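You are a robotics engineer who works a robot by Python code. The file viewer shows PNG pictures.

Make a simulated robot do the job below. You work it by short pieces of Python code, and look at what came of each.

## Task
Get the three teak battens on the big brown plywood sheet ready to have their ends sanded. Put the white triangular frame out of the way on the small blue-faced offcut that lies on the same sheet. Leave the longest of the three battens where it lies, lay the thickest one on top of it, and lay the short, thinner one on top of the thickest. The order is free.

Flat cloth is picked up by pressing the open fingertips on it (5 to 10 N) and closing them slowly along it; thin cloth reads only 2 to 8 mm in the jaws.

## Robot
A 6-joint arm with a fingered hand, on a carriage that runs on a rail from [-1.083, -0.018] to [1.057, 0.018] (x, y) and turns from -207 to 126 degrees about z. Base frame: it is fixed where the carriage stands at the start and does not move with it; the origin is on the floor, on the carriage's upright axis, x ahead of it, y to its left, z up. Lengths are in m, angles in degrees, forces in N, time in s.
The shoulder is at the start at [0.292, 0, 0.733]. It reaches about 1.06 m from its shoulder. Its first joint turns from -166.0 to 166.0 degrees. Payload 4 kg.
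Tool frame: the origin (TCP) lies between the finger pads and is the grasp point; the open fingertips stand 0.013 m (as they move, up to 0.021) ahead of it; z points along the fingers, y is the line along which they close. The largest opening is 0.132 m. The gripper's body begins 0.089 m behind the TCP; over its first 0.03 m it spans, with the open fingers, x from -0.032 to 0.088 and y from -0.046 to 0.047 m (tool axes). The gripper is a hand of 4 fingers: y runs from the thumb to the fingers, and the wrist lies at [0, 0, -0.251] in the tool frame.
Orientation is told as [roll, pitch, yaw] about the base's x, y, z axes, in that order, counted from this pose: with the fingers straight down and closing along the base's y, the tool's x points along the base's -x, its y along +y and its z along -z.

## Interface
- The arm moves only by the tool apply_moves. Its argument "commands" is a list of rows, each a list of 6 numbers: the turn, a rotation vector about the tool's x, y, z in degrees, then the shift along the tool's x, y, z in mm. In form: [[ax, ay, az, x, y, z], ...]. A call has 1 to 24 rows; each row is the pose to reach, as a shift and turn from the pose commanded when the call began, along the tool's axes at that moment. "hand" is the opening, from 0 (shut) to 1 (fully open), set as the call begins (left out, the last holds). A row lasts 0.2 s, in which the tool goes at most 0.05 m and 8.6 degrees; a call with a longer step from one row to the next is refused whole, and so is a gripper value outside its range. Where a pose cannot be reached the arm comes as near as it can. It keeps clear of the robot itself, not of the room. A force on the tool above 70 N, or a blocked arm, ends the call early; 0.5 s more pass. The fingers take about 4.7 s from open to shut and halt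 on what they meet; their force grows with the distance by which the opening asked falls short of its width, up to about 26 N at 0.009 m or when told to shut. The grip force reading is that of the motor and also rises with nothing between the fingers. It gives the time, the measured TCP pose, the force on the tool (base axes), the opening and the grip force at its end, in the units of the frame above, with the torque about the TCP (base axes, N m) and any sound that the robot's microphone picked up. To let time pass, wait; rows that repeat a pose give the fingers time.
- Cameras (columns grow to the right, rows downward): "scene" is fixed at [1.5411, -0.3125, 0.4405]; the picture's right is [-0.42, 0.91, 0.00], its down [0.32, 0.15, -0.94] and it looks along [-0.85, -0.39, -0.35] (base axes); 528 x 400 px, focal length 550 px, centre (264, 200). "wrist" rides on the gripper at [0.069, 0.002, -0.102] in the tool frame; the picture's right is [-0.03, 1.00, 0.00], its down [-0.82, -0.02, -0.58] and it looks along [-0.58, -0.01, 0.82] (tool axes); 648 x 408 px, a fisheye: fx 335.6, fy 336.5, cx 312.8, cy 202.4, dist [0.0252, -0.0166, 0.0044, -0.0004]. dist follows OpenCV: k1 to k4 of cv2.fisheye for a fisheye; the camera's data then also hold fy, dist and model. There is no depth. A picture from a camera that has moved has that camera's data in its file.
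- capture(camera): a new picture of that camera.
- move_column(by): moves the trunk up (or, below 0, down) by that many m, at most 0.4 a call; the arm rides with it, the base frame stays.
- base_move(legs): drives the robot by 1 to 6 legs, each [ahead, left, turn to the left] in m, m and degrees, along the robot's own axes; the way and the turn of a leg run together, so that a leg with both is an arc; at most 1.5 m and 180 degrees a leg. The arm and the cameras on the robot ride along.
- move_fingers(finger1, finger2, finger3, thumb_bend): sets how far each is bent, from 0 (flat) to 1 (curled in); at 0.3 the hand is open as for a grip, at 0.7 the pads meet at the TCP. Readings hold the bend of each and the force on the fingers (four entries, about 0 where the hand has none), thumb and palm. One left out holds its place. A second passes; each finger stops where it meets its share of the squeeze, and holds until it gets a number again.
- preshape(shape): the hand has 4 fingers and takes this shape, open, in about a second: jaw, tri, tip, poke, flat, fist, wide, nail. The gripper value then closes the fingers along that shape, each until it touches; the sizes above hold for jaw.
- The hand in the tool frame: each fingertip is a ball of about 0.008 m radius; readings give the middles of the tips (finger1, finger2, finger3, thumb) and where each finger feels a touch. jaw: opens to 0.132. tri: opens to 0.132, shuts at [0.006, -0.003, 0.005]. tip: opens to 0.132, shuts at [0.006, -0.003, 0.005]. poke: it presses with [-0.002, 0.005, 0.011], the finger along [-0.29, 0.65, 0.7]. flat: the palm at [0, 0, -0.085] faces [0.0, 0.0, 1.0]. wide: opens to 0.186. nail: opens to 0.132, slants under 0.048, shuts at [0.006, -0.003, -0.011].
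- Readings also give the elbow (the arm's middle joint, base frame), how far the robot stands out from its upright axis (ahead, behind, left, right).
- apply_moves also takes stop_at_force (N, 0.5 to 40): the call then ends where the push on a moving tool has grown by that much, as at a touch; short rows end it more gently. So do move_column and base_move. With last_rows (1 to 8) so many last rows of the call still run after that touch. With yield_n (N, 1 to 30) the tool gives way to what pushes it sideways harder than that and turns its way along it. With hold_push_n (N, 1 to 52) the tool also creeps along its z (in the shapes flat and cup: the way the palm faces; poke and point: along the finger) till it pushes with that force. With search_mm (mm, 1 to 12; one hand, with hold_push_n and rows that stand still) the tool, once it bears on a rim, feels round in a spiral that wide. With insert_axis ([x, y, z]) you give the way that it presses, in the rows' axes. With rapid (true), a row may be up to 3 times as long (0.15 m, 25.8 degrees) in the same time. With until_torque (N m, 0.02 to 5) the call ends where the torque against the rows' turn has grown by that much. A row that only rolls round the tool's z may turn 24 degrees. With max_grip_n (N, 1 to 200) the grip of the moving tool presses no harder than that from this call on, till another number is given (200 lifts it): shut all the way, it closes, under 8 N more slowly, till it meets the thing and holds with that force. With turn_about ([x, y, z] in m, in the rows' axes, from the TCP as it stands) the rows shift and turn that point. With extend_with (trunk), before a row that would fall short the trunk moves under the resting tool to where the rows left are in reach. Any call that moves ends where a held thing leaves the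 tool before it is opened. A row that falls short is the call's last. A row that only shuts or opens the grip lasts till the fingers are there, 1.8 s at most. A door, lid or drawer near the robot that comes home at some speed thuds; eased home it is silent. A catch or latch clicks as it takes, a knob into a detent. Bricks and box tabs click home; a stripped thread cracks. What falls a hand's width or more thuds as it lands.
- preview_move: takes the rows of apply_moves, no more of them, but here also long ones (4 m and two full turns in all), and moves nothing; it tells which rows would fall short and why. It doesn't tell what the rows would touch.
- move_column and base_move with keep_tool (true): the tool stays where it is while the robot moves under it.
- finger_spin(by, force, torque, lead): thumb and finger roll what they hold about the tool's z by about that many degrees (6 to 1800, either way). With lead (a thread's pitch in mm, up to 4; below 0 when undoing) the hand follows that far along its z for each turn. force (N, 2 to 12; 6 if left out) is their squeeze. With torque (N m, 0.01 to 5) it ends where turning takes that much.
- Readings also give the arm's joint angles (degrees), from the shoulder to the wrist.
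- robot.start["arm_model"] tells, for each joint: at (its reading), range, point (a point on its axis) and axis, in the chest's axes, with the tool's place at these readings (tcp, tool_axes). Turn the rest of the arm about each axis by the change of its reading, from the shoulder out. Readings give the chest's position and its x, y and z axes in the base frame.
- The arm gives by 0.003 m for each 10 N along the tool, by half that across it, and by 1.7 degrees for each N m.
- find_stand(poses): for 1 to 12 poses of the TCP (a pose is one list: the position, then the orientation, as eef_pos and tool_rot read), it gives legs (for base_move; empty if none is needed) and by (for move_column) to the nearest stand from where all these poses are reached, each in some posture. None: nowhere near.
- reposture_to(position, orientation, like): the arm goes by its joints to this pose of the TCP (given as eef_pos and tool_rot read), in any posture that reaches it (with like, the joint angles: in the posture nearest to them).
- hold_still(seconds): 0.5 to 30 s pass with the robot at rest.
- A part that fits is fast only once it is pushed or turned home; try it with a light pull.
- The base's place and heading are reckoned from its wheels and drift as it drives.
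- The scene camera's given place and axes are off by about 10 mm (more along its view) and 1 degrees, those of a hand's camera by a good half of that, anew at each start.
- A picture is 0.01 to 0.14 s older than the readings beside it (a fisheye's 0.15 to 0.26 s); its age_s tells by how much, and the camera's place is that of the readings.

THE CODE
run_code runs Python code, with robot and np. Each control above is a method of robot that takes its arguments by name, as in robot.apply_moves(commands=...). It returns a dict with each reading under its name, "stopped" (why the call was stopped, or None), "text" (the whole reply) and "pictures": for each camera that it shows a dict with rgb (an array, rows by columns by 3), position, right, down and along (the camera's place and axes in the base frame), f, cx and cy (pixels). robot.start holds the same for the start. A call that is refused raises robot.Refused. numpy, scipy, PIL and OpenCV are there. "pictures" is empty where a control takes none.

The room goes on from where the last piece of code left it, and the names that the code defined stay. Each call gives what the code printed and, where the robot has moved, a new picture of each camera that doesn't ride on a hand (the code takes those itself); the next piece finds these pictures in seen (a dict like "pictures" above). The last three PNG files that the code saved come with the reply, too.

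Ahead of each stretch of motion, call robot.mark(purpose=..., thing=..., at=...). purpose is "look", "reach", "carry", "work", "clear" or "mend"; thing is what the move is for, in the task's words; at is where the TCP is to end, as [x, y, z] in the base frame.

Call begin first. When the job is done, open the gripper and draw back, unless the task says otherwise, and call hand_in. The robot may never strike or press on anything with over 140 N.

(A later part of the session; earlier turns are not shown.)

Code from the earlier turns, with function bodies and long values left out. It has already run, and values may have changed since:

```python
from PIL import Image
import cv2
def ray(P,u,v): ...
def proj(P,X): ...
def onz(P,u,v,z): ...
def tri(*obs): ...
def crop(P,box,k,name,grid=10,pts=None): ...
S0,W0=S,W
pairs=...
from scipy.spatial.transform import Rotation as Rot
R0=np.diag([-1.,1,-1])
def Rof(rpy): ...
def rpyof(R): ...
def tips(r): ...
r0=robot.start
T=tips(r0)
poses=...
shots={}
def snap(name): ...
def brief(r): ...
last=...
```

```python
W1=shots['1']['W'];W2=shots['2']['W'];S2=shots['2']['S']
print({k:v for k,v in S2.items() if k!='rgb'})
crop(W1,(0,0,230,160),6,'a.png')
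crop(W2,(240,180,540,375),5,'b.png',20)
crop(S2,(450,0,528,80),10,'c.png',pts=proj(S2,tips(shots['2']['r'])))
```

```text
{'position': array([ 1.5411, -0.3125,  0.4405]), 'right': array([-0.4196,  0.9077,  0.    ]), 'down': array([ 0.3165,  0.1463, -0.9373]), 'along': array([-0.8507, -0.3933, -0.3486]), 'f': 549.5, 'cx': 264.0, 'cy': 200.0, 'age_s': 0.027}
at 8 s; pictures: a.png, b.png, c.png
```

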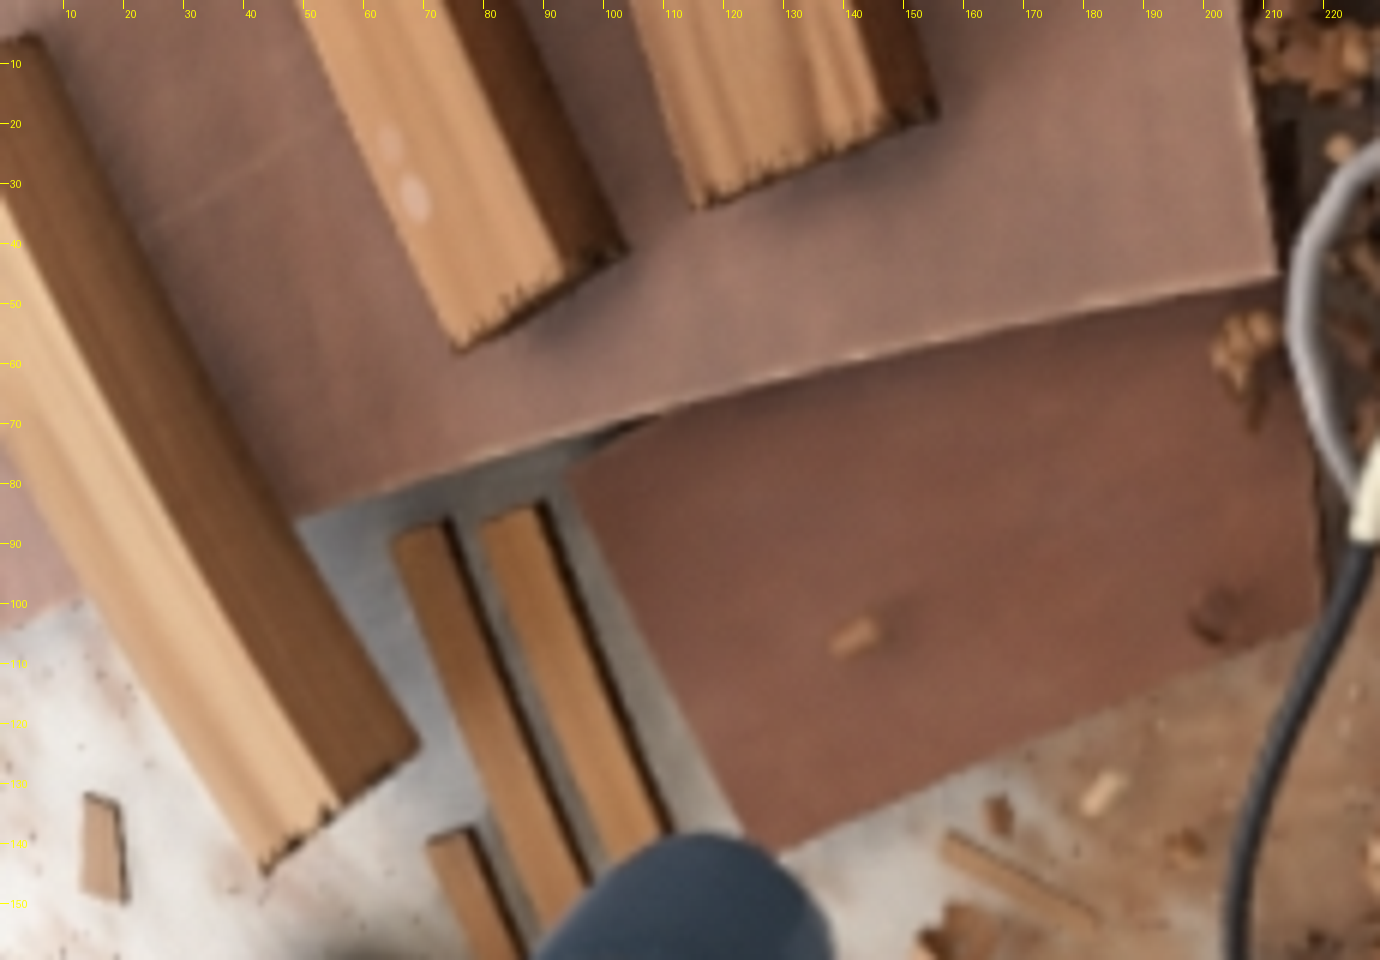

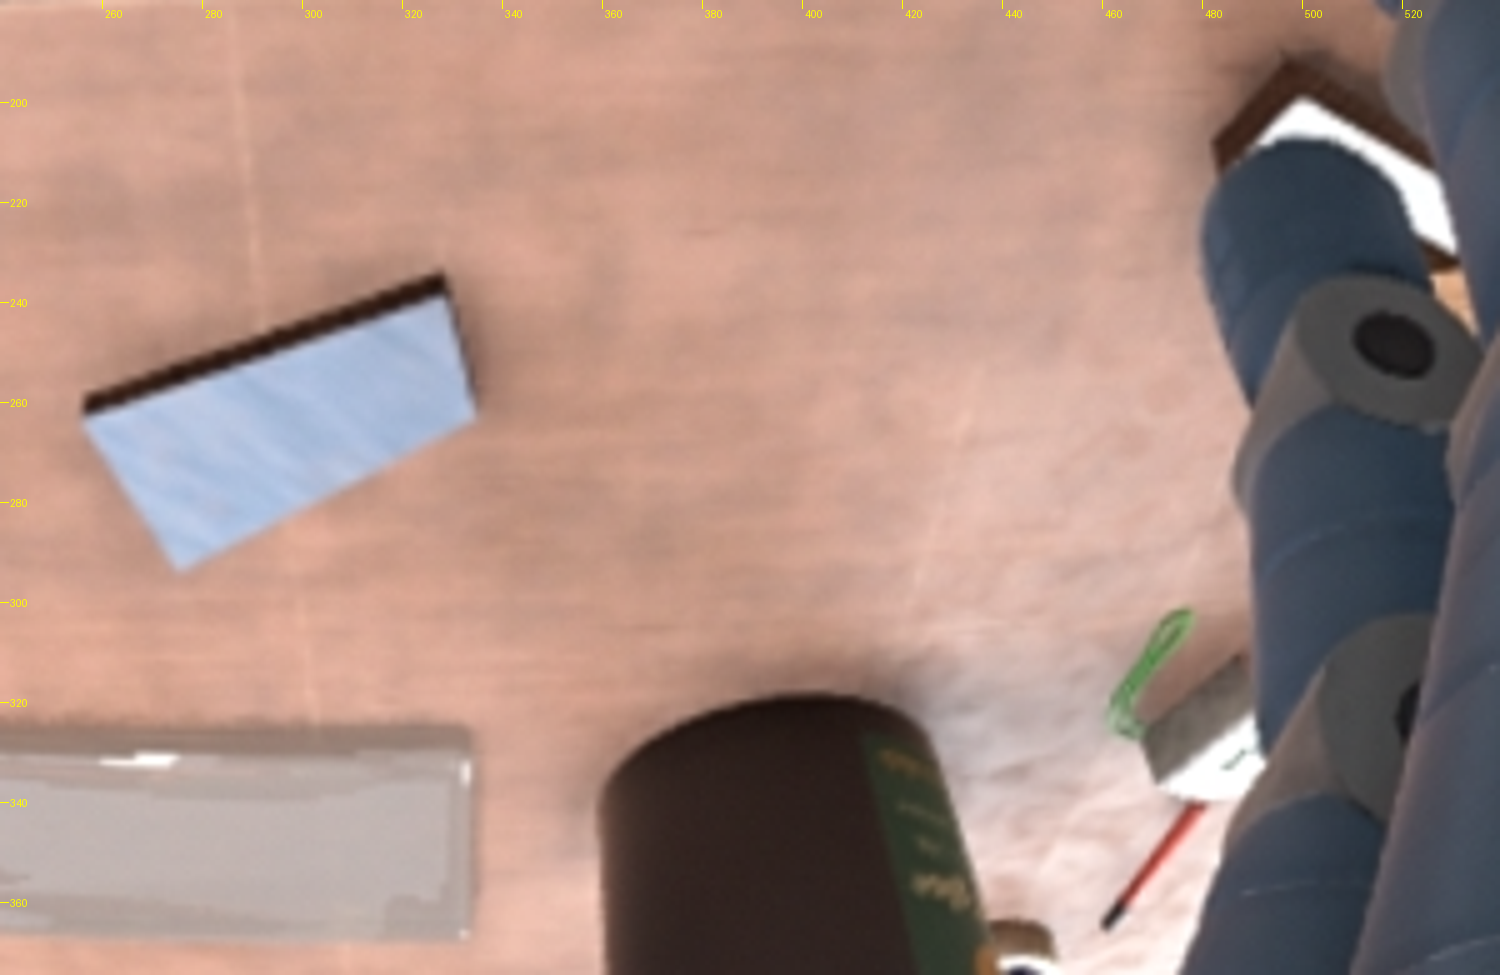

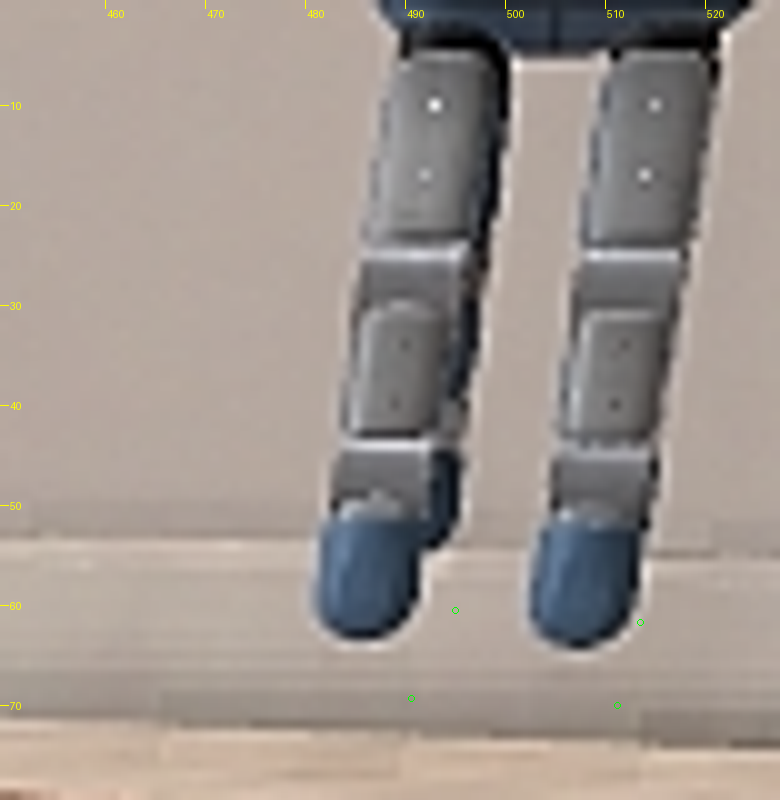

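```python
from scipy.optimize import least_squares
OBS={
'blueNL':{'S':(328,176.2),'0':(100,86.5),'2':(334.7,263.3)},
'blueNR':{'S':(352,177.3),'0':(132.5,71.5),'2':(328.5,238.3)},
'blueFL':{'S':(312,160.5),'0':(41,25.5),'2':(275.3,294)},
'blueFR':{'S':(344.7,160.8),'2':(255.8,263)},
'frN':{'S':(273,228.5),'0':(199,324.5)},
'frR':{'S':(355,214),'0':(223,238),'2':(500,198.5)},
'frRb':{'S':(355.3,224),'0':(226,232.5),'2':(497.5,191)},
'frFRb':{'0':(204,222.7),'2':(482,208)},
'longNR':{'S':(239.5,333),'0':(248,367.5),'1':(147.3,21)},
'longNL':{'S':(204.5,327.5),'1':(115,34.3)},
'longNRb':{'S':(240,350),'1':(156,19)},
'longFL':{'S':(277.5,220),'0':(167.5,271)},
'shortFL':{'S':(196.5,250),'0':(162.5,322)},
'shortFR':{'S':(217,250.5),'0':(174,320)},
'shortNL':{'S':(152,322.5),'1':(75.3,58)},
'shortNR':{'S':(179,324),'1':(94,45.5)},
'shortNRb':{'S':(180,340),'1':(104.3,41)},
'spot':{'S':(166.3,307.7),'1':(68.5,32.3)},
'thickNL':{'S':(26,342),'1':(43.3,145.3)},
'thickNR':{'S':(58,343.5),'1':(56,134)},
'thickNRb':{'S':(61.5,368),'1':(69.5,124)},
'thickFRb':{'S':(123,279),'1':(6,5)},
'sheetC':{'S':(272.3,388.5),'1':(212.3,45),'0':(281,368)},
'disc':{'S':(500.3,264),'0':(389.5,223.5),'2':(534,18.5)},
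'penEnd':{'S':(71,203),'0':(18.5,267.5),'2':(460.5,365)},
}
TIPW=[(523,146),(499,225.5),(146,236.5),(117,159)]
TIPS=[('0',2,(428.5,54.7)),('0',1,(509.8,57.5)),('2',0,(507.3,59.3)),('2',1,(485.8,58.7))]
def corrS(p):
    P=dict(S0); Rm=Rot.from_rotvec(p[3:6]).as_matrix()
    P['position']=S0['position']+p[:3]
    for k in('right','down','along'): P[k]=Rm@S0[k]
    return P
def corrW(W,p,extra=None):
    P=dict(W); C=np.stack([W['right'],W['down'],W['along']],1)
    C2=C@Rot.from_rotvec(p[3:6]).as_matrix(); pos=W['position']+C@p[:3]
    if extra is not None:
        C2=Rot.from_rotvec(extra[3:6]).as_matrix()@C2; pos=pos+extra[:3]
    P['position']=pos; P['right'],P['down'],P['along']=C2.T
    return P
def bundle(verbose=True):
    global PS,PW,CAM,PT
    names=[n for n in OBS if len(OBS[n])>1]; views=sorted({v for n in names for v in OBS[n]}-{'S'})
    X0=[tri(*[((S0 if v=='S' else shots[v]['W']),uv) for v,uv in OBS[n].items()])[0] for n in names]
    nv=len(views)
    def cams(x):
        c={'S':corrS(x[:6])}
        for i,v in enumerate(views): c[v]=corrW(shots[v]['W'],x[6:12],x[12+6*i:18+6*i])
        return c
    def res(x):
        c=cams(x); X=x[12+6*nv:].reshape(-1,3); out=[]
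        for n,p in zip(names,X):
            for v,uv in OBS[n].items(): out+=list((proj(c[v],p)[0]-uv)/0.7)
        out+=list(((proj(corrW(W0,x[6:12]),tips(r0))-TIPW)/2.5).ravel())
        for v,i,uv in TIPS: out+=list((proj(c['S'],tips(shots[v]['r'])[i])[0]-uv)/(2 if v=='0' else 0.8))
        out+=list(x[:3]/0.012)+list(x[3:6]/0.017)+list(x[6:9]/0.006)+list(x[9:12]/0.01)
        for i,v in enumerate(views):
            sg=np.array([.004,.004,.001,.002,.002,.006]) if v in('0','1') else np.array([.0007]*3+[.0015]*3)
            out+=list(x[12+6*i:18+6*i]/sg)
        D=dict(zip(names,X))
        for grp in LEVEL:
            g=[D[n][2] for n in grp if n in D]
            out+=list((np.array(g)-np.mean(g))/0.001)
        return np.array(out)
    sol=least_squares(res,np.r_[np.zeros(12+6*nv),np.ravel(X0)],loss='soft_l1',x_scale=0.01)
    x=sol.x; PS,PW=x[:6],x[6:12]; CAM=cams(x); PT=dict(zip(names,x[12+6*nv:].reshape(-1,3)))
    if verbose:
        print('cost',sol.cost,'S',PS,'W',PW)
        for i,v in enumerate(views): print(v,x[12+6*i:18+6*i])
        for n in names: print(n,PT[n],{v:np.round(proj(CAM[v],PT[n])[0]-uv,1).tolist() for v,uv in OBS[n].items()})
        print(proj(corrW(W0,PW),tips(r0))-TIPW,[proj(CAM['S'],tips(shots[v]['r'])[i])[0]-uv for v,i,uv in TIPS])
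LEVEL=[['blueNL','blueNR','blueFL','blueFR'],['longNR','longNL','longFL','longFR'],['shortFL','shortFR','shortNL','shortNR','spot'],['thickNL','thickNR','thickFL','thickFR'],['longNRb','shortNRb','thickNRb','thickFRb','sheetC']]
bundle()
crop(W0,(150,210,240,335),9,'a.png')
crop(S0,(200,205,365,245),9,'b.png')
```

```text
cost 22.817238910906646 S [ 0.011   0.0034 -0.0078 -0.0048 -0.0087 -0.007 ] W [-0.0037 -0.0015  0.0091 -0.0044 -0.0025  0.0077]
0 [-0.0048  0.0008  0.0012 -0.0008 -0.001  -0.0049]
1 [-0.0028  0.0009 -0.0003  0.0007  0.0004 -0.0035]
2 [ 0.0001 -0.0001 -0.0002  0.0002 -0.0002  0.0004]
blueNL [ 0.3685 -0.6844  0.0259] {'S': [-0.2, -0.5], '0': [-0.0, -0.1], '2': [0.1, -0.3]}
blueNR [ 0.3577 -0.6291  0.0261] {'S': [-0.1, -0.1], '0': [-0.0, 0.1], '2': [-0.1, -0.2]}
blueFL [ 0.263  -0.7626  0.0261] {'S': [-0.3, -0.4], '0': [0.1, -0.2], '2': [0.2, -0.2]}
blueFR [ 0.2381 -0.682   0.0262] {'S': [0.0, 0.2], '2': [-0.0, 0.1]}
frN [ 0.8034 -0.6357  0.0736] {'S': [0.2, 0.1], '0': [-0.2, 0.1]}
frR [ 0.6147 -0.5504  0.0419] {'S': [0.2, 0.1], '0': [0.0, -0.0], '2': [0.0, 0.2]}
frRb [ 0.6187 -0.5489  0.0241] {'S': [-0.5, -0.2], '0': [0.7, -0.3], '2': [0.1, 0.2]}
frFRb [ 0.6032 -0.5843  0.0187] {'0': [-0.0, 0.0], '2': [-0.0, -0.0]}
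longNR [ 1.0413 -0.5779  0.0391] {'S': [-0.2, 0.0], '0': [4.5, -0.1], '1': [-0.2, -0.1]}
longNL [ 1.0479 -0.6236  0.039 ] {'S': [-0.1, -0.1], '1': [0.1, 0.0]}
longNRb [ 1.0416 -0.5778  0.014 ] {'S': [-0.3, 0.2], '1': [0.2, -0.3]}
longFL [ 0.6938 -0.6735  0.0391] {'S': [0.6, 0.5], '0': [-0.8, 0.3]}
shortFL [ 0.8593 -0.7476  0.0381] {'S': [0.4, 0.3], '0': [-0.8, 0.6]}
shortFR [ 0.8478 -0.7157  0.0381] {'S': [0.4, 0.3], '0': [-0.8, 0.5]}
shortNL [ 1.0636 -0.692   0.038 ] {'S': [-0.1, -0.3], '1': [0.2, 0.1]}
shortNR [ 1.0543 -0.6574  0.0387] {'S': [-0.2, 0.1], '1': [0.1, -0.2]}
shortNRb [ 1.0535 -0.6578  0.0138] {'S': [0.0, 0.3], '1': [-0.2, -0.1]}
spot [ 1.028  -0.6938  0.0385] {'S': [0.0, 0.2], '1': [-0.1, -0.1]}
thickNL [ 1.1713 -0.7937  0.0486] {'S': [0.0, 0.0], '1': [-0.0, -0.0]}
thickNR [ 1.1578 -0.7575  0.0485] {'S': [-0.2, -0.3], '1': [0.4, -0.1]}
thickNRb [ 1.1582 -0.7579  0.0135] {'S': [-0.1, -0.0], '1': [0.1, -0.0]}
thickFRb [ 0.9506 -0.8285  0.0134] {'S': [0.1, -0.1], '1': [-0.0, 0.1]}
sheetC [ 1.0872 -0.5129  0.0127] {'S': [0.4, -0.7], '1': [-0.4, 1.5], '0': [0.6, -1.2]}
disc [ 0.6325 -0.2914 -0.0007] {'S': [0.1, 0.1], '0': [0.1, 0.3], '2': [-0.3, 0.2]}
penEnd [ 0.7345 -1.1321  0.0187] {'S': [-0.0, -0.1], '0': [-0.1, -0.2], '2': [0.3, -0.2]}
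[[-0.7098  2.6773]
 [-0.1726 -2.564 ]
 [-0.7246 -0.7393]
 [ 0.1023  0.6741]] [array([ 1.1715, -1.1211]), array([-0.4125, -0.3852]), array([-0.6359, -0.0179]), array([0.4904, 0.205 ])]
at 8 s; pictures: a.png, b.png
```

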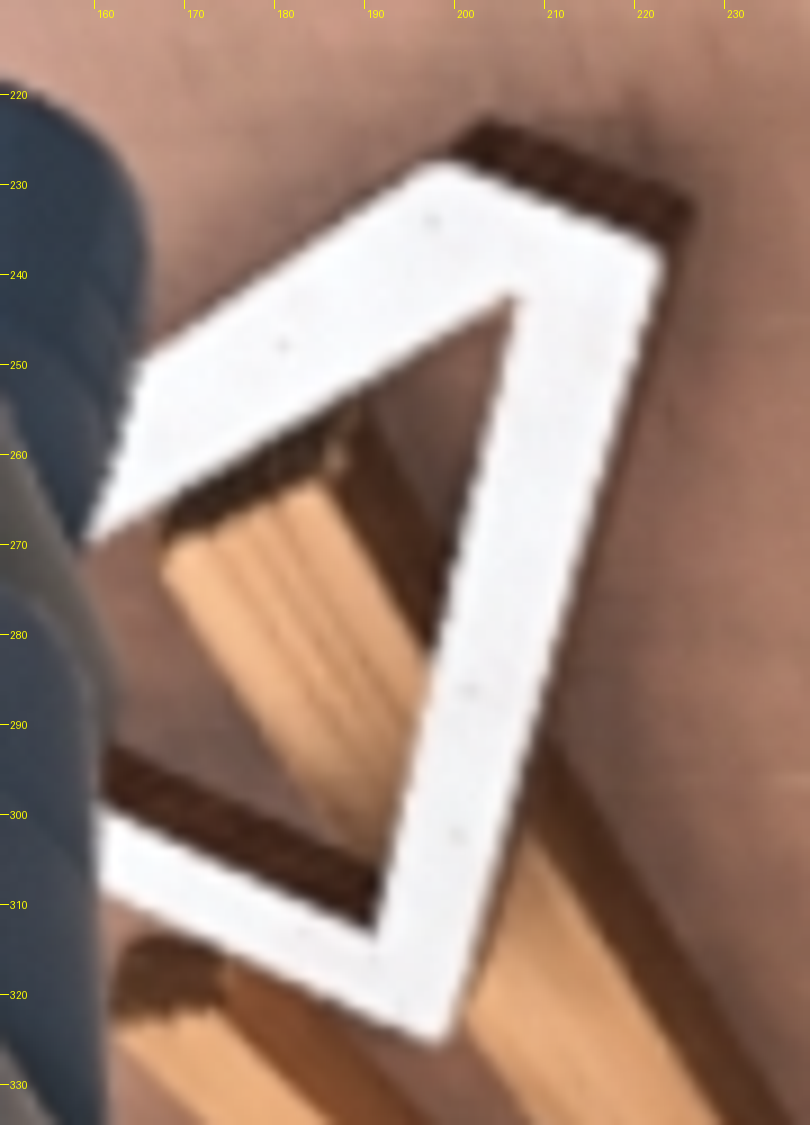

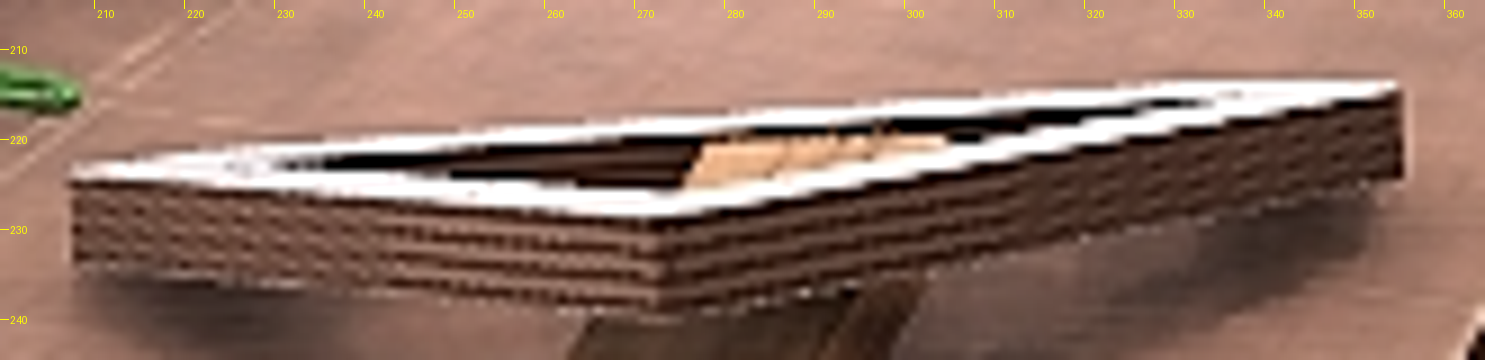

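```python
del OBS['longNR']['0']
OBS['longFR']={'S':(304.5,220),'0':(185,262.5)}
OBS['frFR']={'S':(331,213.3),'0':(198,227)}
OBS['frIN']={'S':(274,225.3),'0':(191.3,314)}
bundle(False)
for n in ('longFR','longFL','frFR','frIN','frN','frR'): print(n,PT[n])
def onplane(P,uv,p0,n):
    o,d=ray(P,*uv); return o+d*np.dot(p0-o,n)/np.dot(d,n)
for z in (0.032,0.036,0.04): print(onz(CAM['S'],207.3,223.7,z))
# left corner: on the plane through wrist cam 0 and edge N-L
o,d1=ray(CAM['0'],198,325);_,d2=ray(CAM['0'],161,308.3)
L=onplane(CAM['S'],(207.3,223.7),o,np.cross(d1,d2)); print('L',L)
Q=np.array([PT['frN'],PT['frR'],PT['frFR'],L]); c=Q.mean(0); n=np.linalg.svd(Q-c)[2][2]; n*=np.sign(n[2]); print(n,np.degrees(np.arccos(n[2])),(Q-c)@n)
for k,uv in dict(IR=(207,241.5),IN=(191.3,314),Ihyp=(159,270),Ishort=(161,298.5),Ohyp=(165,249.5)).items(): print(k,onplane(CAM['0'],uv,c,n))
print([np.linalg.norm(Q[i]-Q[i-1]) for i in range(4)])
print('bucket',onz(CAM['S'],202,195,0.014),onz(CAM['S'],235.5,183,0.014),onz(CAM['2'],395,318.5,0.014))
print('tape loop',onz(CAM['S'],208,216,0.016),onz(CAM['S'],180,220,0.016))
```

```text
longFR [ 0.6703 -0.6308  0.0391]
longFL [ 0.693  -0.6738  0.0392]
frFR [ 0.6018 -0.5937  0.0308]
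frIN [ 0.7773 -0.6452  0.0677]
frN [ 0.8024 -0.6361  0.0736]
frR [ 0.6143 -0.5507  0.0422]
[ 0.7434 -0.7947  0.032 ]
[ 0.7514 -0.7898  0.036 ]
[ 0.7595 -0.785   0.04  ]
L [ 0.7582 -0.7857  0.0394]
[-0.2345 -0.153   0.96  ] 16.256781483146028 [-0.0002  0.0007 -0.0007  0.0002]
IR [ 0.6238 -0.5799  0.0391]
IN [ 0.7791 -0.6462  0.0665]
Ihyp [ 0.6914 -0.6894  0.0382]
Ishort [ 0.7559 -0.7055  0.0514]
Ohyp [ 0.6479 -0.6641  0.0316]
[np.float64(0.15977348245718853), np.float64(0.20894039689722352), np.float64(0.04619630219691892), np.float64(0.24788670564085516)]
bucket [ 0.5711 -0.9083  0.014 ] [ 0.4692 -0.8775  0.014 ] [ 0.499  -0.8721  0.014 ]
tape loop [ 0.6765 -0.8324  0.016 ] [ 0.7162 -0.8726  0.016 ]
at 8 s; pictures: none, as the robot has not moved
```

```python
AM=robot.start['arm_model']
def fk(q,r=None):
    r=r or last
    R=np.eye(3);t=np.zeros(3)
    for i in range(7):
        a=np.array(AM['axis'][i])
        if not a.any(): continue
        Ri=Rot.from_rotvec(a/np.linalg.norm(a)*np.radians(q[i]-AM['at'][i])).as_matrix(); p=np.array(AM['point'][i])
        t=t+R@(p-Ri@p); R=R@Ri
    C=np.array(r['chest axes']).T
    return np.array(r['chest position'])+C@(R@np.array(AM['tcp'])+t), C@R@np.array(AM['tool_axes']).T
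def ik(p,R,q0):
    idx=[0,1,3,4,5,6]; q0=np.array(q0,float)
    def f(x):
        q=q0.copy();q[idx]=x;pp,RR=fk(q)
        return np.r_[(pp-p)*1000,Rot.from_matrix(RR@R.T).as_rotvec(degrees=True)*4,(x-q0[idx])*0.003]
    s=least_squares(f,q0[idx]); q=q0.copy();q[idx]=s.x
    return q,np.linalg.norm(s.fun[:6])
print(fk(last['joint angles']))
def frameR(xdir,nrm):
    z=-np.array(nrm,float);z/=np.linalg.norm(z);x=np.array(xdir,float);x=x-z*np.dot(x,z);x/=np.linalg.norm(x)
    return np.stack([x,np.cross(z,x),z],1)
unit=lambda v:np.array(v,float)/np.linalg.norm(v)
bis=unit(unit(Q[0]-Q[1])+unit(Q[3]-Q[2]))
Rg=frameR(bis,n); g=np.array([0.70,-0.65,0.046]); pre=g+n*0.11
print(pre,rpyof(Rg))
for q5,q6,q7 in((-75,15,90),(75,-15,-60),(-75,-15,90),(75,15,-60)):
    print(ik(pre,Rg,[15,60,0,120,q5,q6,q7]),ik(g,Rg,[15,60,0,120,q5,q6,q7]))
print(ik(np.array([0.303,-0.692,0.04]),Rof([0,0,-240]),[45,60,0,100,0,0,0]))
print('plate',[onz(CAM['2'],*uv,0.014) for uv in((214,325),(334,325))])
```

```text
(array([ 0.3436, -0.3511,  0.3178]), array([[-0.0081,  1.    ,  0.    ],
       [ 1.    ,  0.0081,  0.    ],
       [ 0.    ,  0.    , -1.    ]]))
[ 0.6742 -0.6668  0.1516] [-15.3317   5.4717 142.2961]
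(array([  17.553 ,   79.4529,    0.    ,  103.4168, -132.9404,  -14.168 ,
        152.5582]), np.float64(0.001639105227254016)) (array([  14.8769,   93.6242,    0.    ,   92.2227, -119.6508,  -12.5626,
        141.6451]), np.float64(0.0016917674648182287))
(array([ 17.553 ,  79.4529,   0.    , 103.4166,  47.0585,  14.1681,
       -27.4407]), np.float64(0.0008700628480140543)) (array([ 14.8768,  93.6242,   0.    ,  92.2225,  60.3474,  12.5628,
       -38.353 ]), np.float64(0.0007139082905317505))
(array([  17.553 ,   79.4529,    0.    ,  103.4168, -132.9405,  -14.168 ,
        152.5583]), np.float64(0.0015846270760664011)) (array([  14.8769,   93.6242,    0.    ,   92.2227, -119.6509,  -12.5626,
        141.6452]), np.float64(0.001646013483181492))
(array([ 17.553 ,  79.453 ,   0.    , 103.4166,  47.0584,  14.1682,
       -27.4406]), np.float64(0.0008130686383122213)) (array([ 14.8768,  93.6242,   0.    ,  92.2225,  60.3473,  12.5628,
       -38.353 ]), np.float64(0.0006651585631619597))
(array([ 47.5236, 100.6092,   0.    ,  54.2525,   0.0048,  25.1382,
        12.9372]), np.float64(0.0004106497617912468))
plate [array([ 0.1125, -0.8901,  0.014 ]), array([ 0.3712, -0.8852,  0.014 ])]
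at 8 s; pictures: none, as the robot has not moved
```

```python
pre=g+n*0.12
robot.mark(purpose='reach',thing='white triangular frame',at=pre.round(4).tolist())
last=robot.reposture_to(position=pre.tolist(),orientation=rpyof(Rg).tolist(),like=[17.5,79,0,104,47,14,-27]); brief(last)
snap('3');
```

```text
{'stopped': None, 'time_s': 11.6, 'eef_pos': [0.6714, -0.6681, 0.1602], 'tool_rot': [-15.3, 5.2, 142.2], 'ft_force': [0.4, -0.5, 0.6], 'ft_torque': [-0.01, 0.02, 0.05], 'gripper_width': 0.1321, 'grasp_force': 0.0, 'finger forces': [0.0, 0.0, 0.1, 0.0, 0.1, 0.0], 'joint angles': [17.8, 78.2, 0.0, 104.2, 45.4, 14.3, -25.8]}
at 12 s; pictures: scene, w_3.png
```

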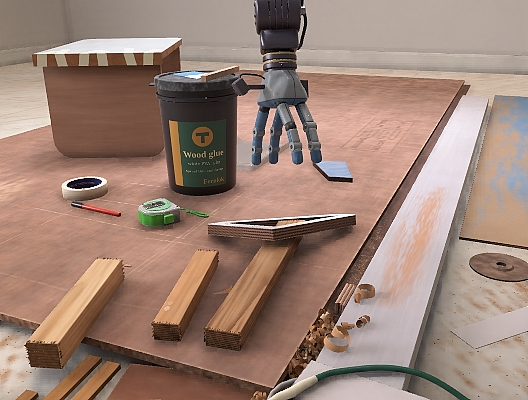

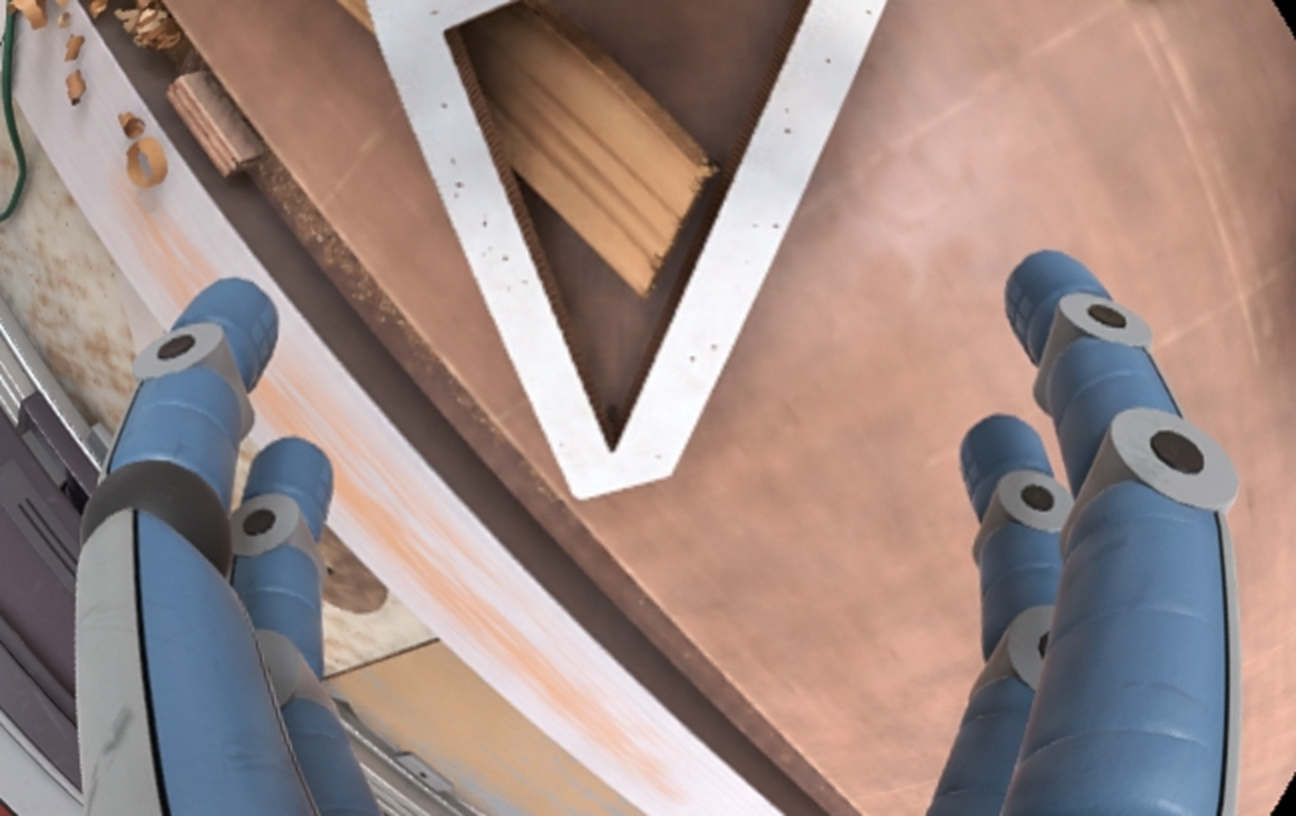

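```python
W3=shots['3']['W'];S3=shots['3']['S']
crop(W3,(160,0,460,265),5,'a.png',20,pts=proj(corrW(W3,PW),[PT[k] for k in('frR','frFR','frIN','longFL','longFR')]))
crop(S3,(230,110,340,180),12,'b.png',pts=proj(CAM['S'],tips(shots['3']['r'])))
print(proj(CAM['S'],tips(shots['3']['r'])))
```

```text
[[258.3361 158.4659]
 [274.3869 157.8493]
 [316.9286 155.3195]
 [299.0781 156.8413]]
at 12 s; pictures: a.png, b.png
```

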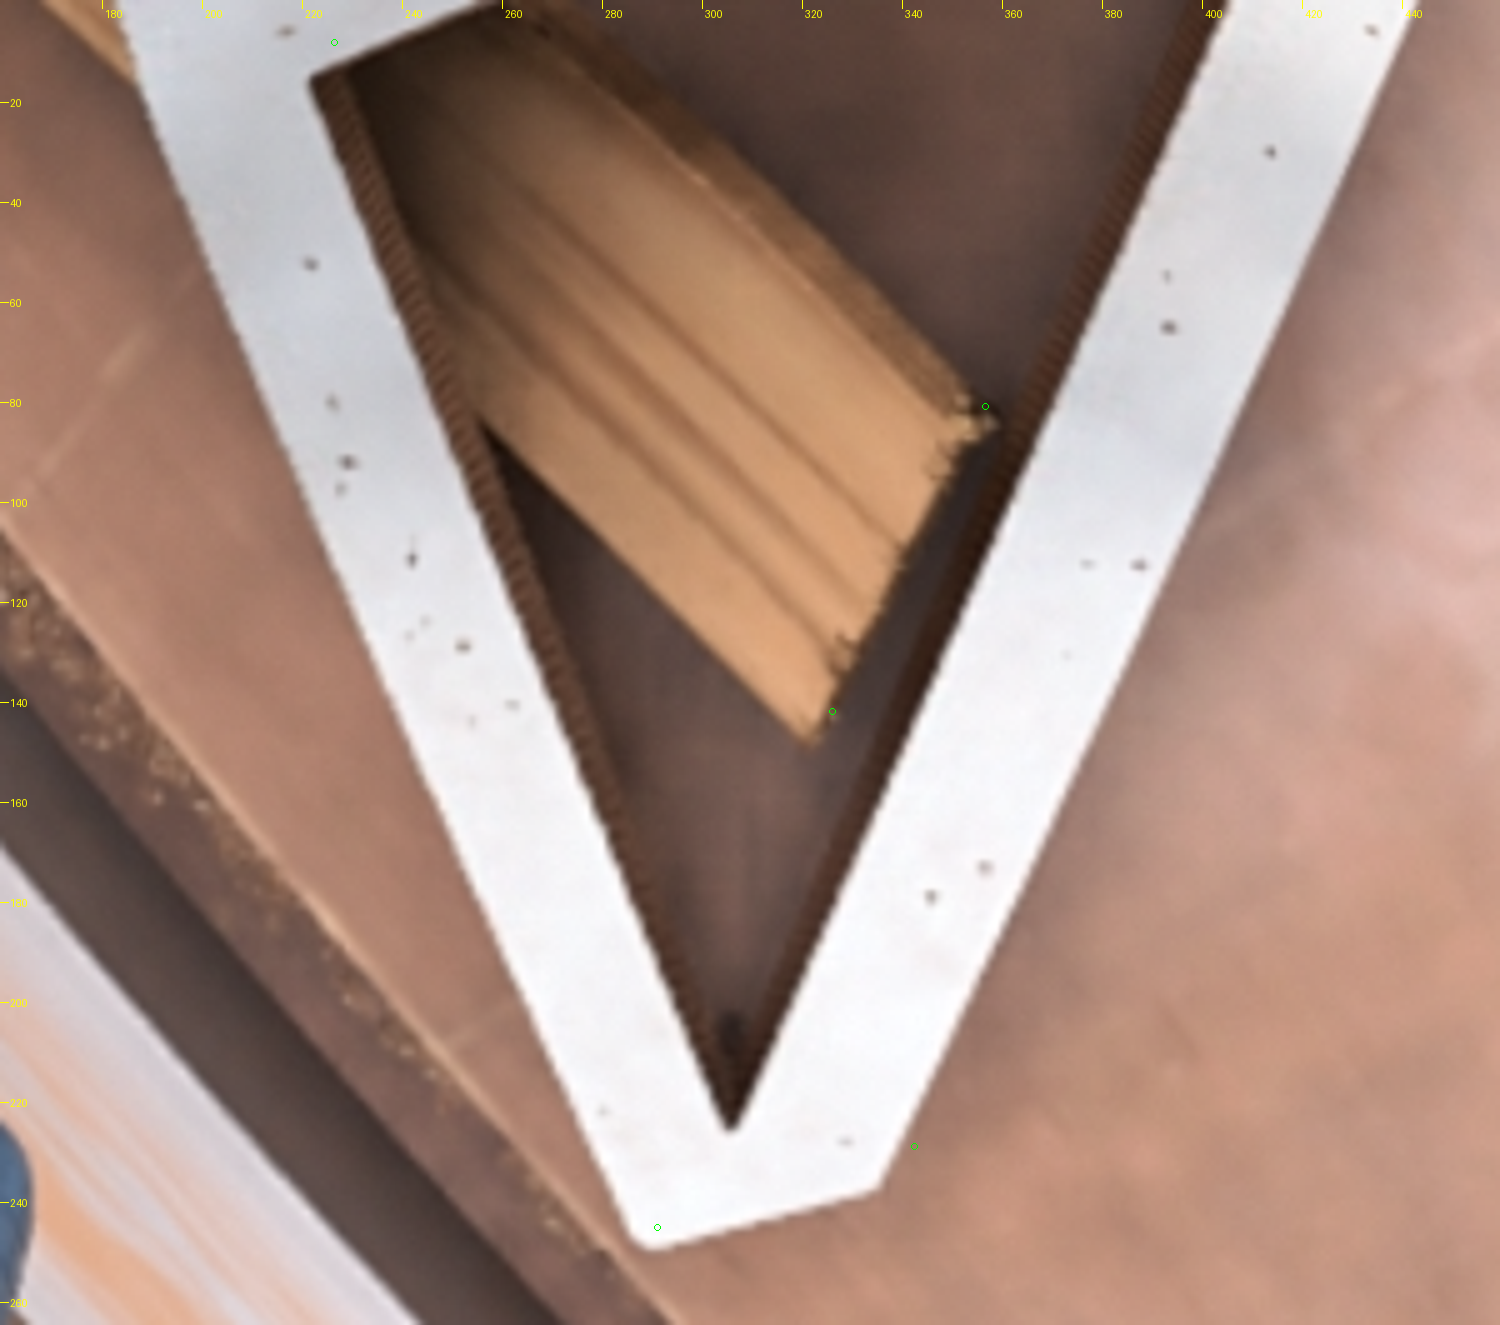

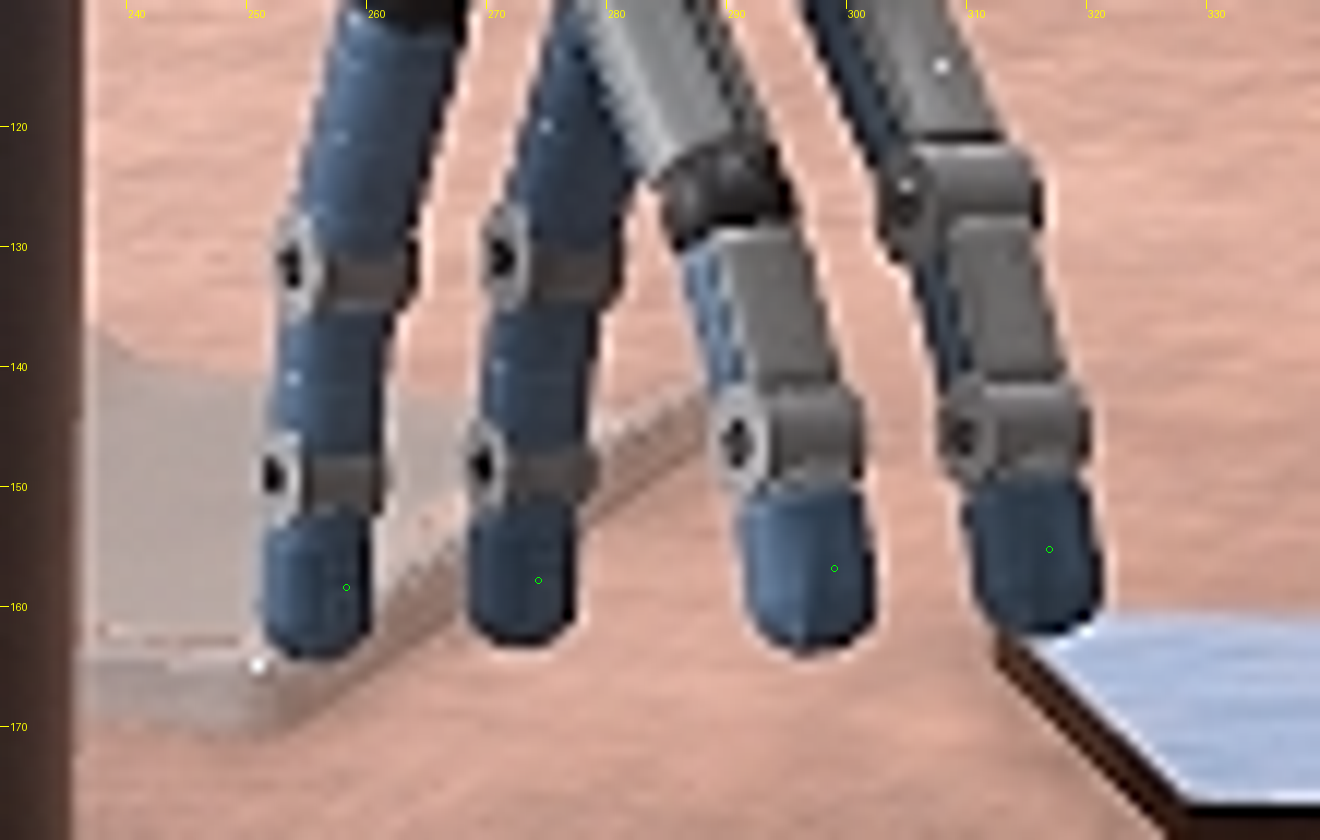

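```python
OBS['frR']['3']=(287,250.3);OBS['frFR']['3']=(335.3,237.3);OBS['frIN']['3']=(221,15);OBS['longFL']['3']=(352.5,86);OBS['longFR']['3']=(322,149)
OBS['frIR']={'0':(207,241.5),'3':(305.6,227)}
OBS['s1']={'0':(197.5,234),'3':(328.7,227.7)}
OBS['s2']={'0':(200.3,302.3),'3':(221.5,52.3)}
OBS['frFR'].pop('S')
TIPS+= [('3',0,(255.9,160)),('3',1,(273,159)),('3',2,(316,157.3)),('3',3,(297,159))]
bundle()
L=onplane(CAM['S'],(207.3,223.7),ray(CAM['0'],198,325)[0],np.cross(ray(CAM['0'],198,325)[1],ray(CAM['0'],161,308.3)[1])); print('L',L)
L2=onplane(CAM['S'],(207.3,223.7),CAM['3']['position'],np.cross(ray(CAM['3'],335.3,237.3)[1],ray(CAM['3'],441,6)[1])); print('L2',L2)
Q=np.array([PT['frN'],PT['frR'],PT['frFR'],L2,PT['frIN'],PT['frIR']]); c=Q.mean(0); n=np.linalg.svd(Q-c)[2][2]; n*=np.sign(n[2]); print(n,np.degrees(np.arccos(n[2])),(Q-c)@n)
```

```text
cost 23.84794683476198 S [-0.0003  0.0043 -0.0076 -0.0057 -0.0093 -0.0059] W [-0.0033 -0.0016  0.009  -0.0048 -0.0019  0.0081]
0 [-0.0033  0.0014  0.0017 -0.0013 -0.0012 -0.0056]
1 [-0.0078  0.0012 -0.0002  0.0003  0.0005 -0.004 ]
2 [ 0.0003 -0.0002 -0.0001  0.     -0.0007  0.0004]
3 [-0.0001 -0.0003 -0.0003 -0.0005  0.      0.0001]
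blueNL [ 0.3694 -0.6813  0.0295] {'S': [-0.1, -0.4], '0': [-0.1, -0.1], '2': [0.2, -0.3]}
blueNR [ 0.3587 -0.6265  0.0297] {'S': [-0.0, -0.0], '0': [-0.1, 0.0], '2': [0.0, -0.2]}
blueFL [ 0.2647 -0.7588  0.0296] {'S': [-0.2, -0.3], '0': [-0.0, -0.1], '2': [0.2, -0.2]}
blueFR [ 0.2399 -0.6791  0.0297] {'S': [0.1, 0.3], '2': [-0.0, 0.2]}
frN [ 0.8002 -0.6327  0.0774] {'S': [0.1, 0.1], '0': [-0.1, 0.1]}
frR [ 0.6131 -0.5482  0.0461] {'S': [0.3, -0.1], '0': [0.0, -0.2], '2': [0.0, 0.3], '3': [-0.0, -0.1]}
frRb [ 0.6174 -0.5469  0.0281] {'S': [-0.4, -0.2], '0': [0.7, -0.3], '2': [0.1, 0.2]}
frFRb [ 0.6018 -0.5817  0.0231] {'0': [0.0, -0.0], '2': [0.0, 0.0]}
longNR [ 1.0362 -0.5747  0.0435] {'S': [-0.1, 0.2], '1': [0.0, -0.1]}
longNL [ 1.0426 -0.6202  0.0433] {'S': [-0.1, -0.0], '1': [0.1, -0.0]}
longNRb [ 1.0364 -0.5749  0.0187] {'S': [-0.3, 0.3], '1': [0.2, -0.3]}
longFL [ 0.6917 -0.6712  0.0431] {'S': [0.1, 0.4], '0': [-1.3, 0.2], '3': [-0.1, 0.1]}
shortFL [ 0.8556 -0.7435  0.0423] {'S': [0.3, 0.2], '0': [-0.6, 0.6]}
shortFR [ 0.8442 -0.7119  0.0424] {'S': [0.4, 0.2], '0': [-0.7, 0.5]}
shortNL [ 1.0581 -0.6879  0.0423] {'S': [-0.1, -0.2], '1': [0.1, 0.1]}
shortNR [ 1.0489 -0.6537  0.043 ] {'S': [-0.2, 0.2], '1': [0.1, -0.3]}
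shortNRb [ 1.0482 -0.6541  0.0184] {'S': [0.0, 0.3], '1': [-0.2, -0.1]}
spot [ 1.0229 -0.6897  0.0428] {'S': [0.1, 0.3], '1': [-0.2, -0.1]}
thickNL [ 1.1646 -0.7886  0.0528] {'S': [0.0, 0.1], '1': [-0.1, 0.0]}
thickNR [ 1.1512 -0.7528  0.0527] {'S': [-0.2, -0.2], '1': [0.4, -0.1]}
thickNRb [ 1.1516 -0.7532  0.0181] {'S': [-0.0, -0.0], '1': [0.0, -0.0]}
thickFRb [ 0.9463 -0.823   0.0179] {'S': [0.2, -0.0], '1': [-0.2, 0.2]}
sheetC [ 1.0814 -0.5108  0.0173] {'S': [0.3, -0.8], '1': [-0.3, 1.3], '0': [0.8, -1.3]}
disc [ 0.6311 -0.2918  0.0036] {'S': [0.3, 0.1], '0': [0.0, 0.2], '2': [-0.2, 0.3]}
penEnd [ 0.7319 -1.1248  0.023 ] {'S': [-0.0, -0.2], '0': [-0.1, -0.2], '2': [0.3, -0.2]}
longFR [ 0.6682 -0.6278  0.0431] {'S': [0.0, -0.6], '0': [-0.1, -0.4], '3': [-0.2, -0.1]}
frFR [ 0.5997 -0.5875  0.0359] {'0': [0.1, 0.1], '3': [0.1, 0.0]}
frIN [ 0.7747 -0.642   0.0714] {'S': [0.2, 0.0], '0': [-0.3, -0.3], '3': [-0.1, -0.1]}
frIR [ 0.6228 -0.5764  0.0435] {'0': [0.2, 0.2], '3': [0.1, 0.0]}
s1 [ 0.6113 -0.5902  0.039 ] {'0': [0.3, 0.2], '3': [0.2, 0.0]}
s2 [ 0.7606 -0.6209  0.0593] {'0': [0.7, 2.0], '3': [0.3, 0.0]}
[[-1.8594  2.5766]
 [-1.2111 -2.6569]
 [-1.547  -0.7159]
 [-0.7958  0.849 ]] [array([ 0.5557, -0.7317]), array([-0.3099, -0.0056]), array([-0.5863,  0.4098]), array([0.3411, 0.6391]), array([ 0.375 , -0.1093]), array([-0.5037,  0.2324]), array([-0.9041, -0.3768]), array([ 0.0322, -0.4946])]
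L [ 0.7561 -0.7814  0.0433]
L2 [ 0.7341 -0.7947  0.0324]
[-0.2411 -0.1714  0.9553] 17.20483082249281 [-0.0009 -0.0001  0.0001 -0.0001  0.0011 -0.0001]
at 12 s; pictures: none, as the robot has not moved
```

```python
del OBS['s2']; bundle(False)
L=onz(CAM['S'],207.3,223.7,0.0365)
Q=np.array([PT['frN'],PT['frR'],PT['frFR'],L,PT['frIN'],PT['frIR']]); c=Q.mean(0); n=np.linalg.svd(Q-c)[2][2]; n*=np.sign(n[2]); print(L,n,np.degrees(np.arccos(n[2])),(Q-c)@n)
bis=unit(unit(Q[0]-Q[1])+unit(Q[3]-Q[2])); RF=frameR(bis,n)
to2=lambda X:((np.atleast_2d(X)-c)@RF)[:,:2]
pl=lambda v,uv:to2(onplane(CAM[v],uv,c,n))[0]
def inter(a,b,c_,d):
    t=np.linalg.solve(np.stack([b-a,c_-d],1),c_-a); return a+t[0]*(b-a)
outer=to2(Q[:4]); IN_,IR_=to2(Q[4:])
IL=inter(IR_,pl('3',(405.5,0)),IN_,pl('0',(161,298.5))); ILb=inter(IR_,pl('3',(405.5,0)),pl('3',(221,15)),pl('3',(255,0)))
print('outer',outer,'inner',IN_,IR_,IL,ILb,'hyp',pl('3',(441,6)),pl('3',(391,120)),'leg',pl('3',(186,16)),pl('3',(229,120)),'short',pl('0',(161,308.3)))
inner=np.array([IN_,IR_,IL])
def ac(P):
    x,y=P.T;x2,y2=np.roll(x,-1),np.roll(y,-1);cr=x*y2-x2*y;A=cr.sum()/2
    return abs(A),np.array([((x+x2)*cr).sum(),((y+y2)*cr).sum()])/(6*A)
Ao,co=ac(outer);Ai,ci=ac(inner);com=(Ao*co-Ai*ci)/(Ao-Ai);print(Ao,Ai,co,com,'world',c+RF[:,:2]@com)
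# rectified view
xs=np.linspace(-0.16,0.16,960);X,Y=np.meshgrid(xs,xs);Pw=c+X[...,None]*RF[:,0]+Y[...,None]*RF[:,1]
uv=proj(CAM['3'],Pw.reshape(-1,3)).reshape(960,960,2).astype(np.float32)
im=cv2.remap(W3['rgb'],uv[...,0],uv[...,1],cv2.INTER_CUBIC)
px=lambda P:((np.atleast_2d(P)+0.16)*3000).astype(np.int32)
cv2.polylines(im,[px(outer),px(inner)],True,(255,0,0),1);cv2.circle(im,tuple(px(com)[0].tolist()),5,(0,255,0),2)
Image.fromarray(im).save('a.png')
```

```text
[ 0.7426 -0.7895  0.0365] [-0.2392 -0.1655  0.9568] 16.91092328025068 [-0.0008  0.0001 -0.     -0.0001  0.001  -0.0001]
outer [[ 0.087  -0.0686]
 [-0.1128 -0.0125]
 [-0.0989  0.0279]
 [ 0.1394  0.0948]] inner [ 0.073  -0.0453] [-0.0877  0.0037] [0.1134 0.0747] [0.1172 0.0761] hyp [0.0815 0.0868] [0.0033 0.0614] leg [ 0.0748 -0.0676] [ 0.004  -0.0466] short [0.1183 0.0068]
0.02216126789325224 0.010630347971913387 [0.0257 0.0109] [0.019  0.0107] world [ 0.7003 -0.6495  0.0502]
at 12 s; pictures: a.png
```

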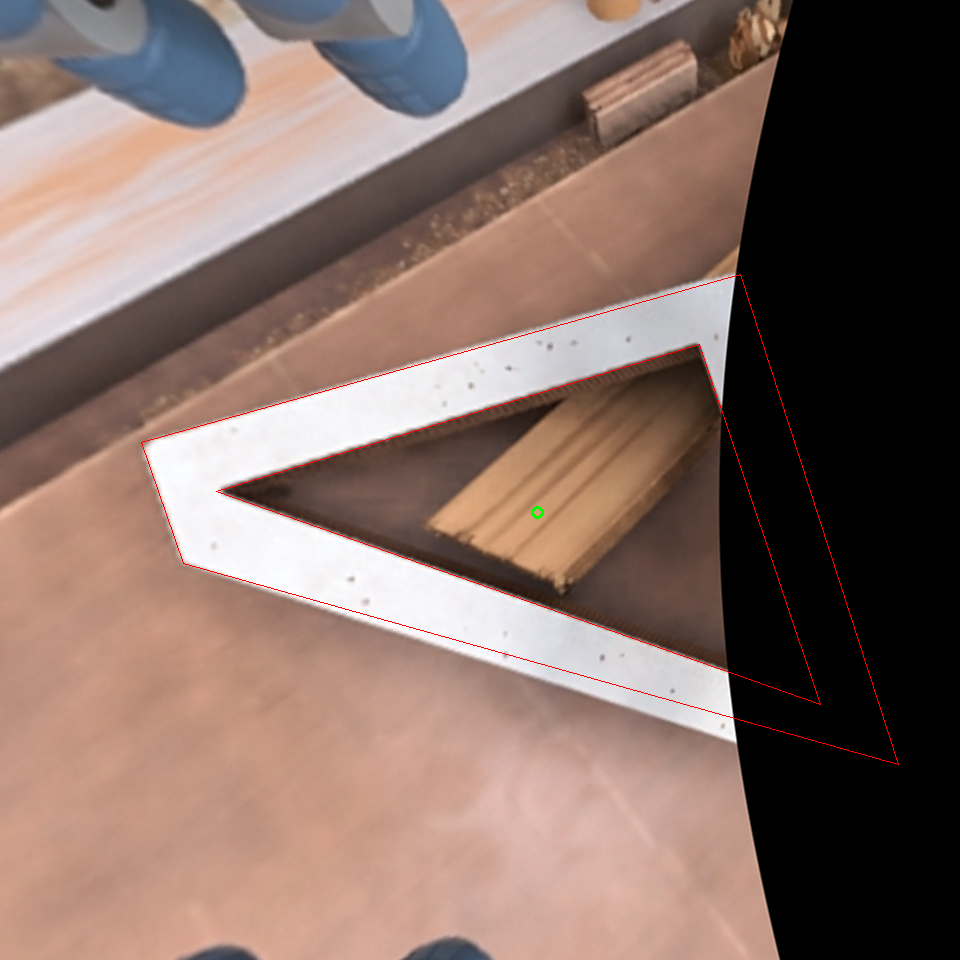

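```python
from scipy.spatial.transform import Slerp
CMD=[pre.copy(),Rg.copy()]
def rows_of(poses):
    p0,R0_=CMD
    return [np.r_[Rot.from_matrix(R0_.T@R).as_rotvec(degrees=True),R0_.T@(np.array(p)-p0)*1000].round(3).tolist() for p,R in poses]
def run(poses,**kw):
    global last
    last=robot.apply_moves(commands=rows_of(poses),**kw)
    if last['stopped']: CMD[:]=[np.array(last['eef_pos']),Rof(last['tool_rot'])]
    else: CMD[:]=[np.array(poses[-1][0],float),poses[-1][1]]
    brief(last); return last
def line(p,R,N,ease=True,start=None):
    p0,Ra=start or CMD; sl=Slerp([0,1],Rot.from_matrix([Ra,R])); t=np.arange(1,N+1)/N
    s=(0.5*t+0.5*(3*t**2-2*t**3)) if ease else t
    return [(p0+(np.array(p)-p0)*k,sl(min(k,1)).as_matrix()) for k in s]
Rgr=RF@Rot.from_euler('z',0.8,degrees=True).as_matrix()
G=c+RF@np.array([-0.010,0.0073,-0.0045])
tp=np.array(last['fingertips']); print(G,G+tp@Rgr.T)
robot.mark(purpose='reach',thing='white triangular frame',at=G.round(4).tolist())
P1=line(G+n*0.018,Rgr,5)
print(robot.preview_move(commands=rows_of(P1+[(G,Rgr)]))['text'])
run(P1); snap('4')
W4=corrW(shots['4']['W'],PW)
def rect(Wc,c,RF,half=0.16,N=960):
    xs=np.linspace(-half,half,N);X,Y=np.meshgrid(xs,xs);Pw=c+X[...,None]*RF[:,0]+Y[...,None]*RF[:,1]
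    uv=proj(Wc,Pw.reshape(-1,3)).reshape(N,N,2).astype(np.float32)
    return cv2.remap(Wc['rgb'],uv[...,0],uv[...,1],cv2.INTER_CUBIC)
im=rect(W4,c,RF);cv2.polylines(im,[px(outer),px(inner)],True,(255,0,0),1)
for t in to2(G+tp@Rgr.T): cv2.circle(im,tuple(px(t)[0].tolist()),25,(0,255,0),1)
Image.fromarray(im).save('a.png')
```

```text
[ 0.679  -0.6292  0.0531] [[ 0.6486 -0.6946  0.0288]
 [ 0.6218 -0.6721  0.0254]
 [ 0.7112 -0.5621  0.0682]
 [ 0.7385 -0.5847  0.0703]]
every row is in reach
fingertips at the last pose, as now bent (base frame): [[0.649, -0.695, 0.029], [0.622, -0.672, 0.026], [0.711, -0.562, 0.068], [0.739, -0.585, 0.07]]
{'stopped': None, 'time_s': 13.0, 'eef_pos': [0.6765, -0.6311, 0.0711], 'tool_rot': [-16.3, 4.2, 139.8], 'ft_force': [0.3, 0.1, -0.9], 'ft_torque': [-0.01, -0.03, 0.02], 'gripper_width': 0.1321, 'grasp_force': 0.1, 'finger forces': [0.1, 0.0, 0.0, 0.0, 0.0, 0.0], 'joint angles': [18.7, 90.4, 0.0, 97.1, 58.6, 11.6, -37.9]}
at 13 s; pictures: scene, w_4.png, a.png
```

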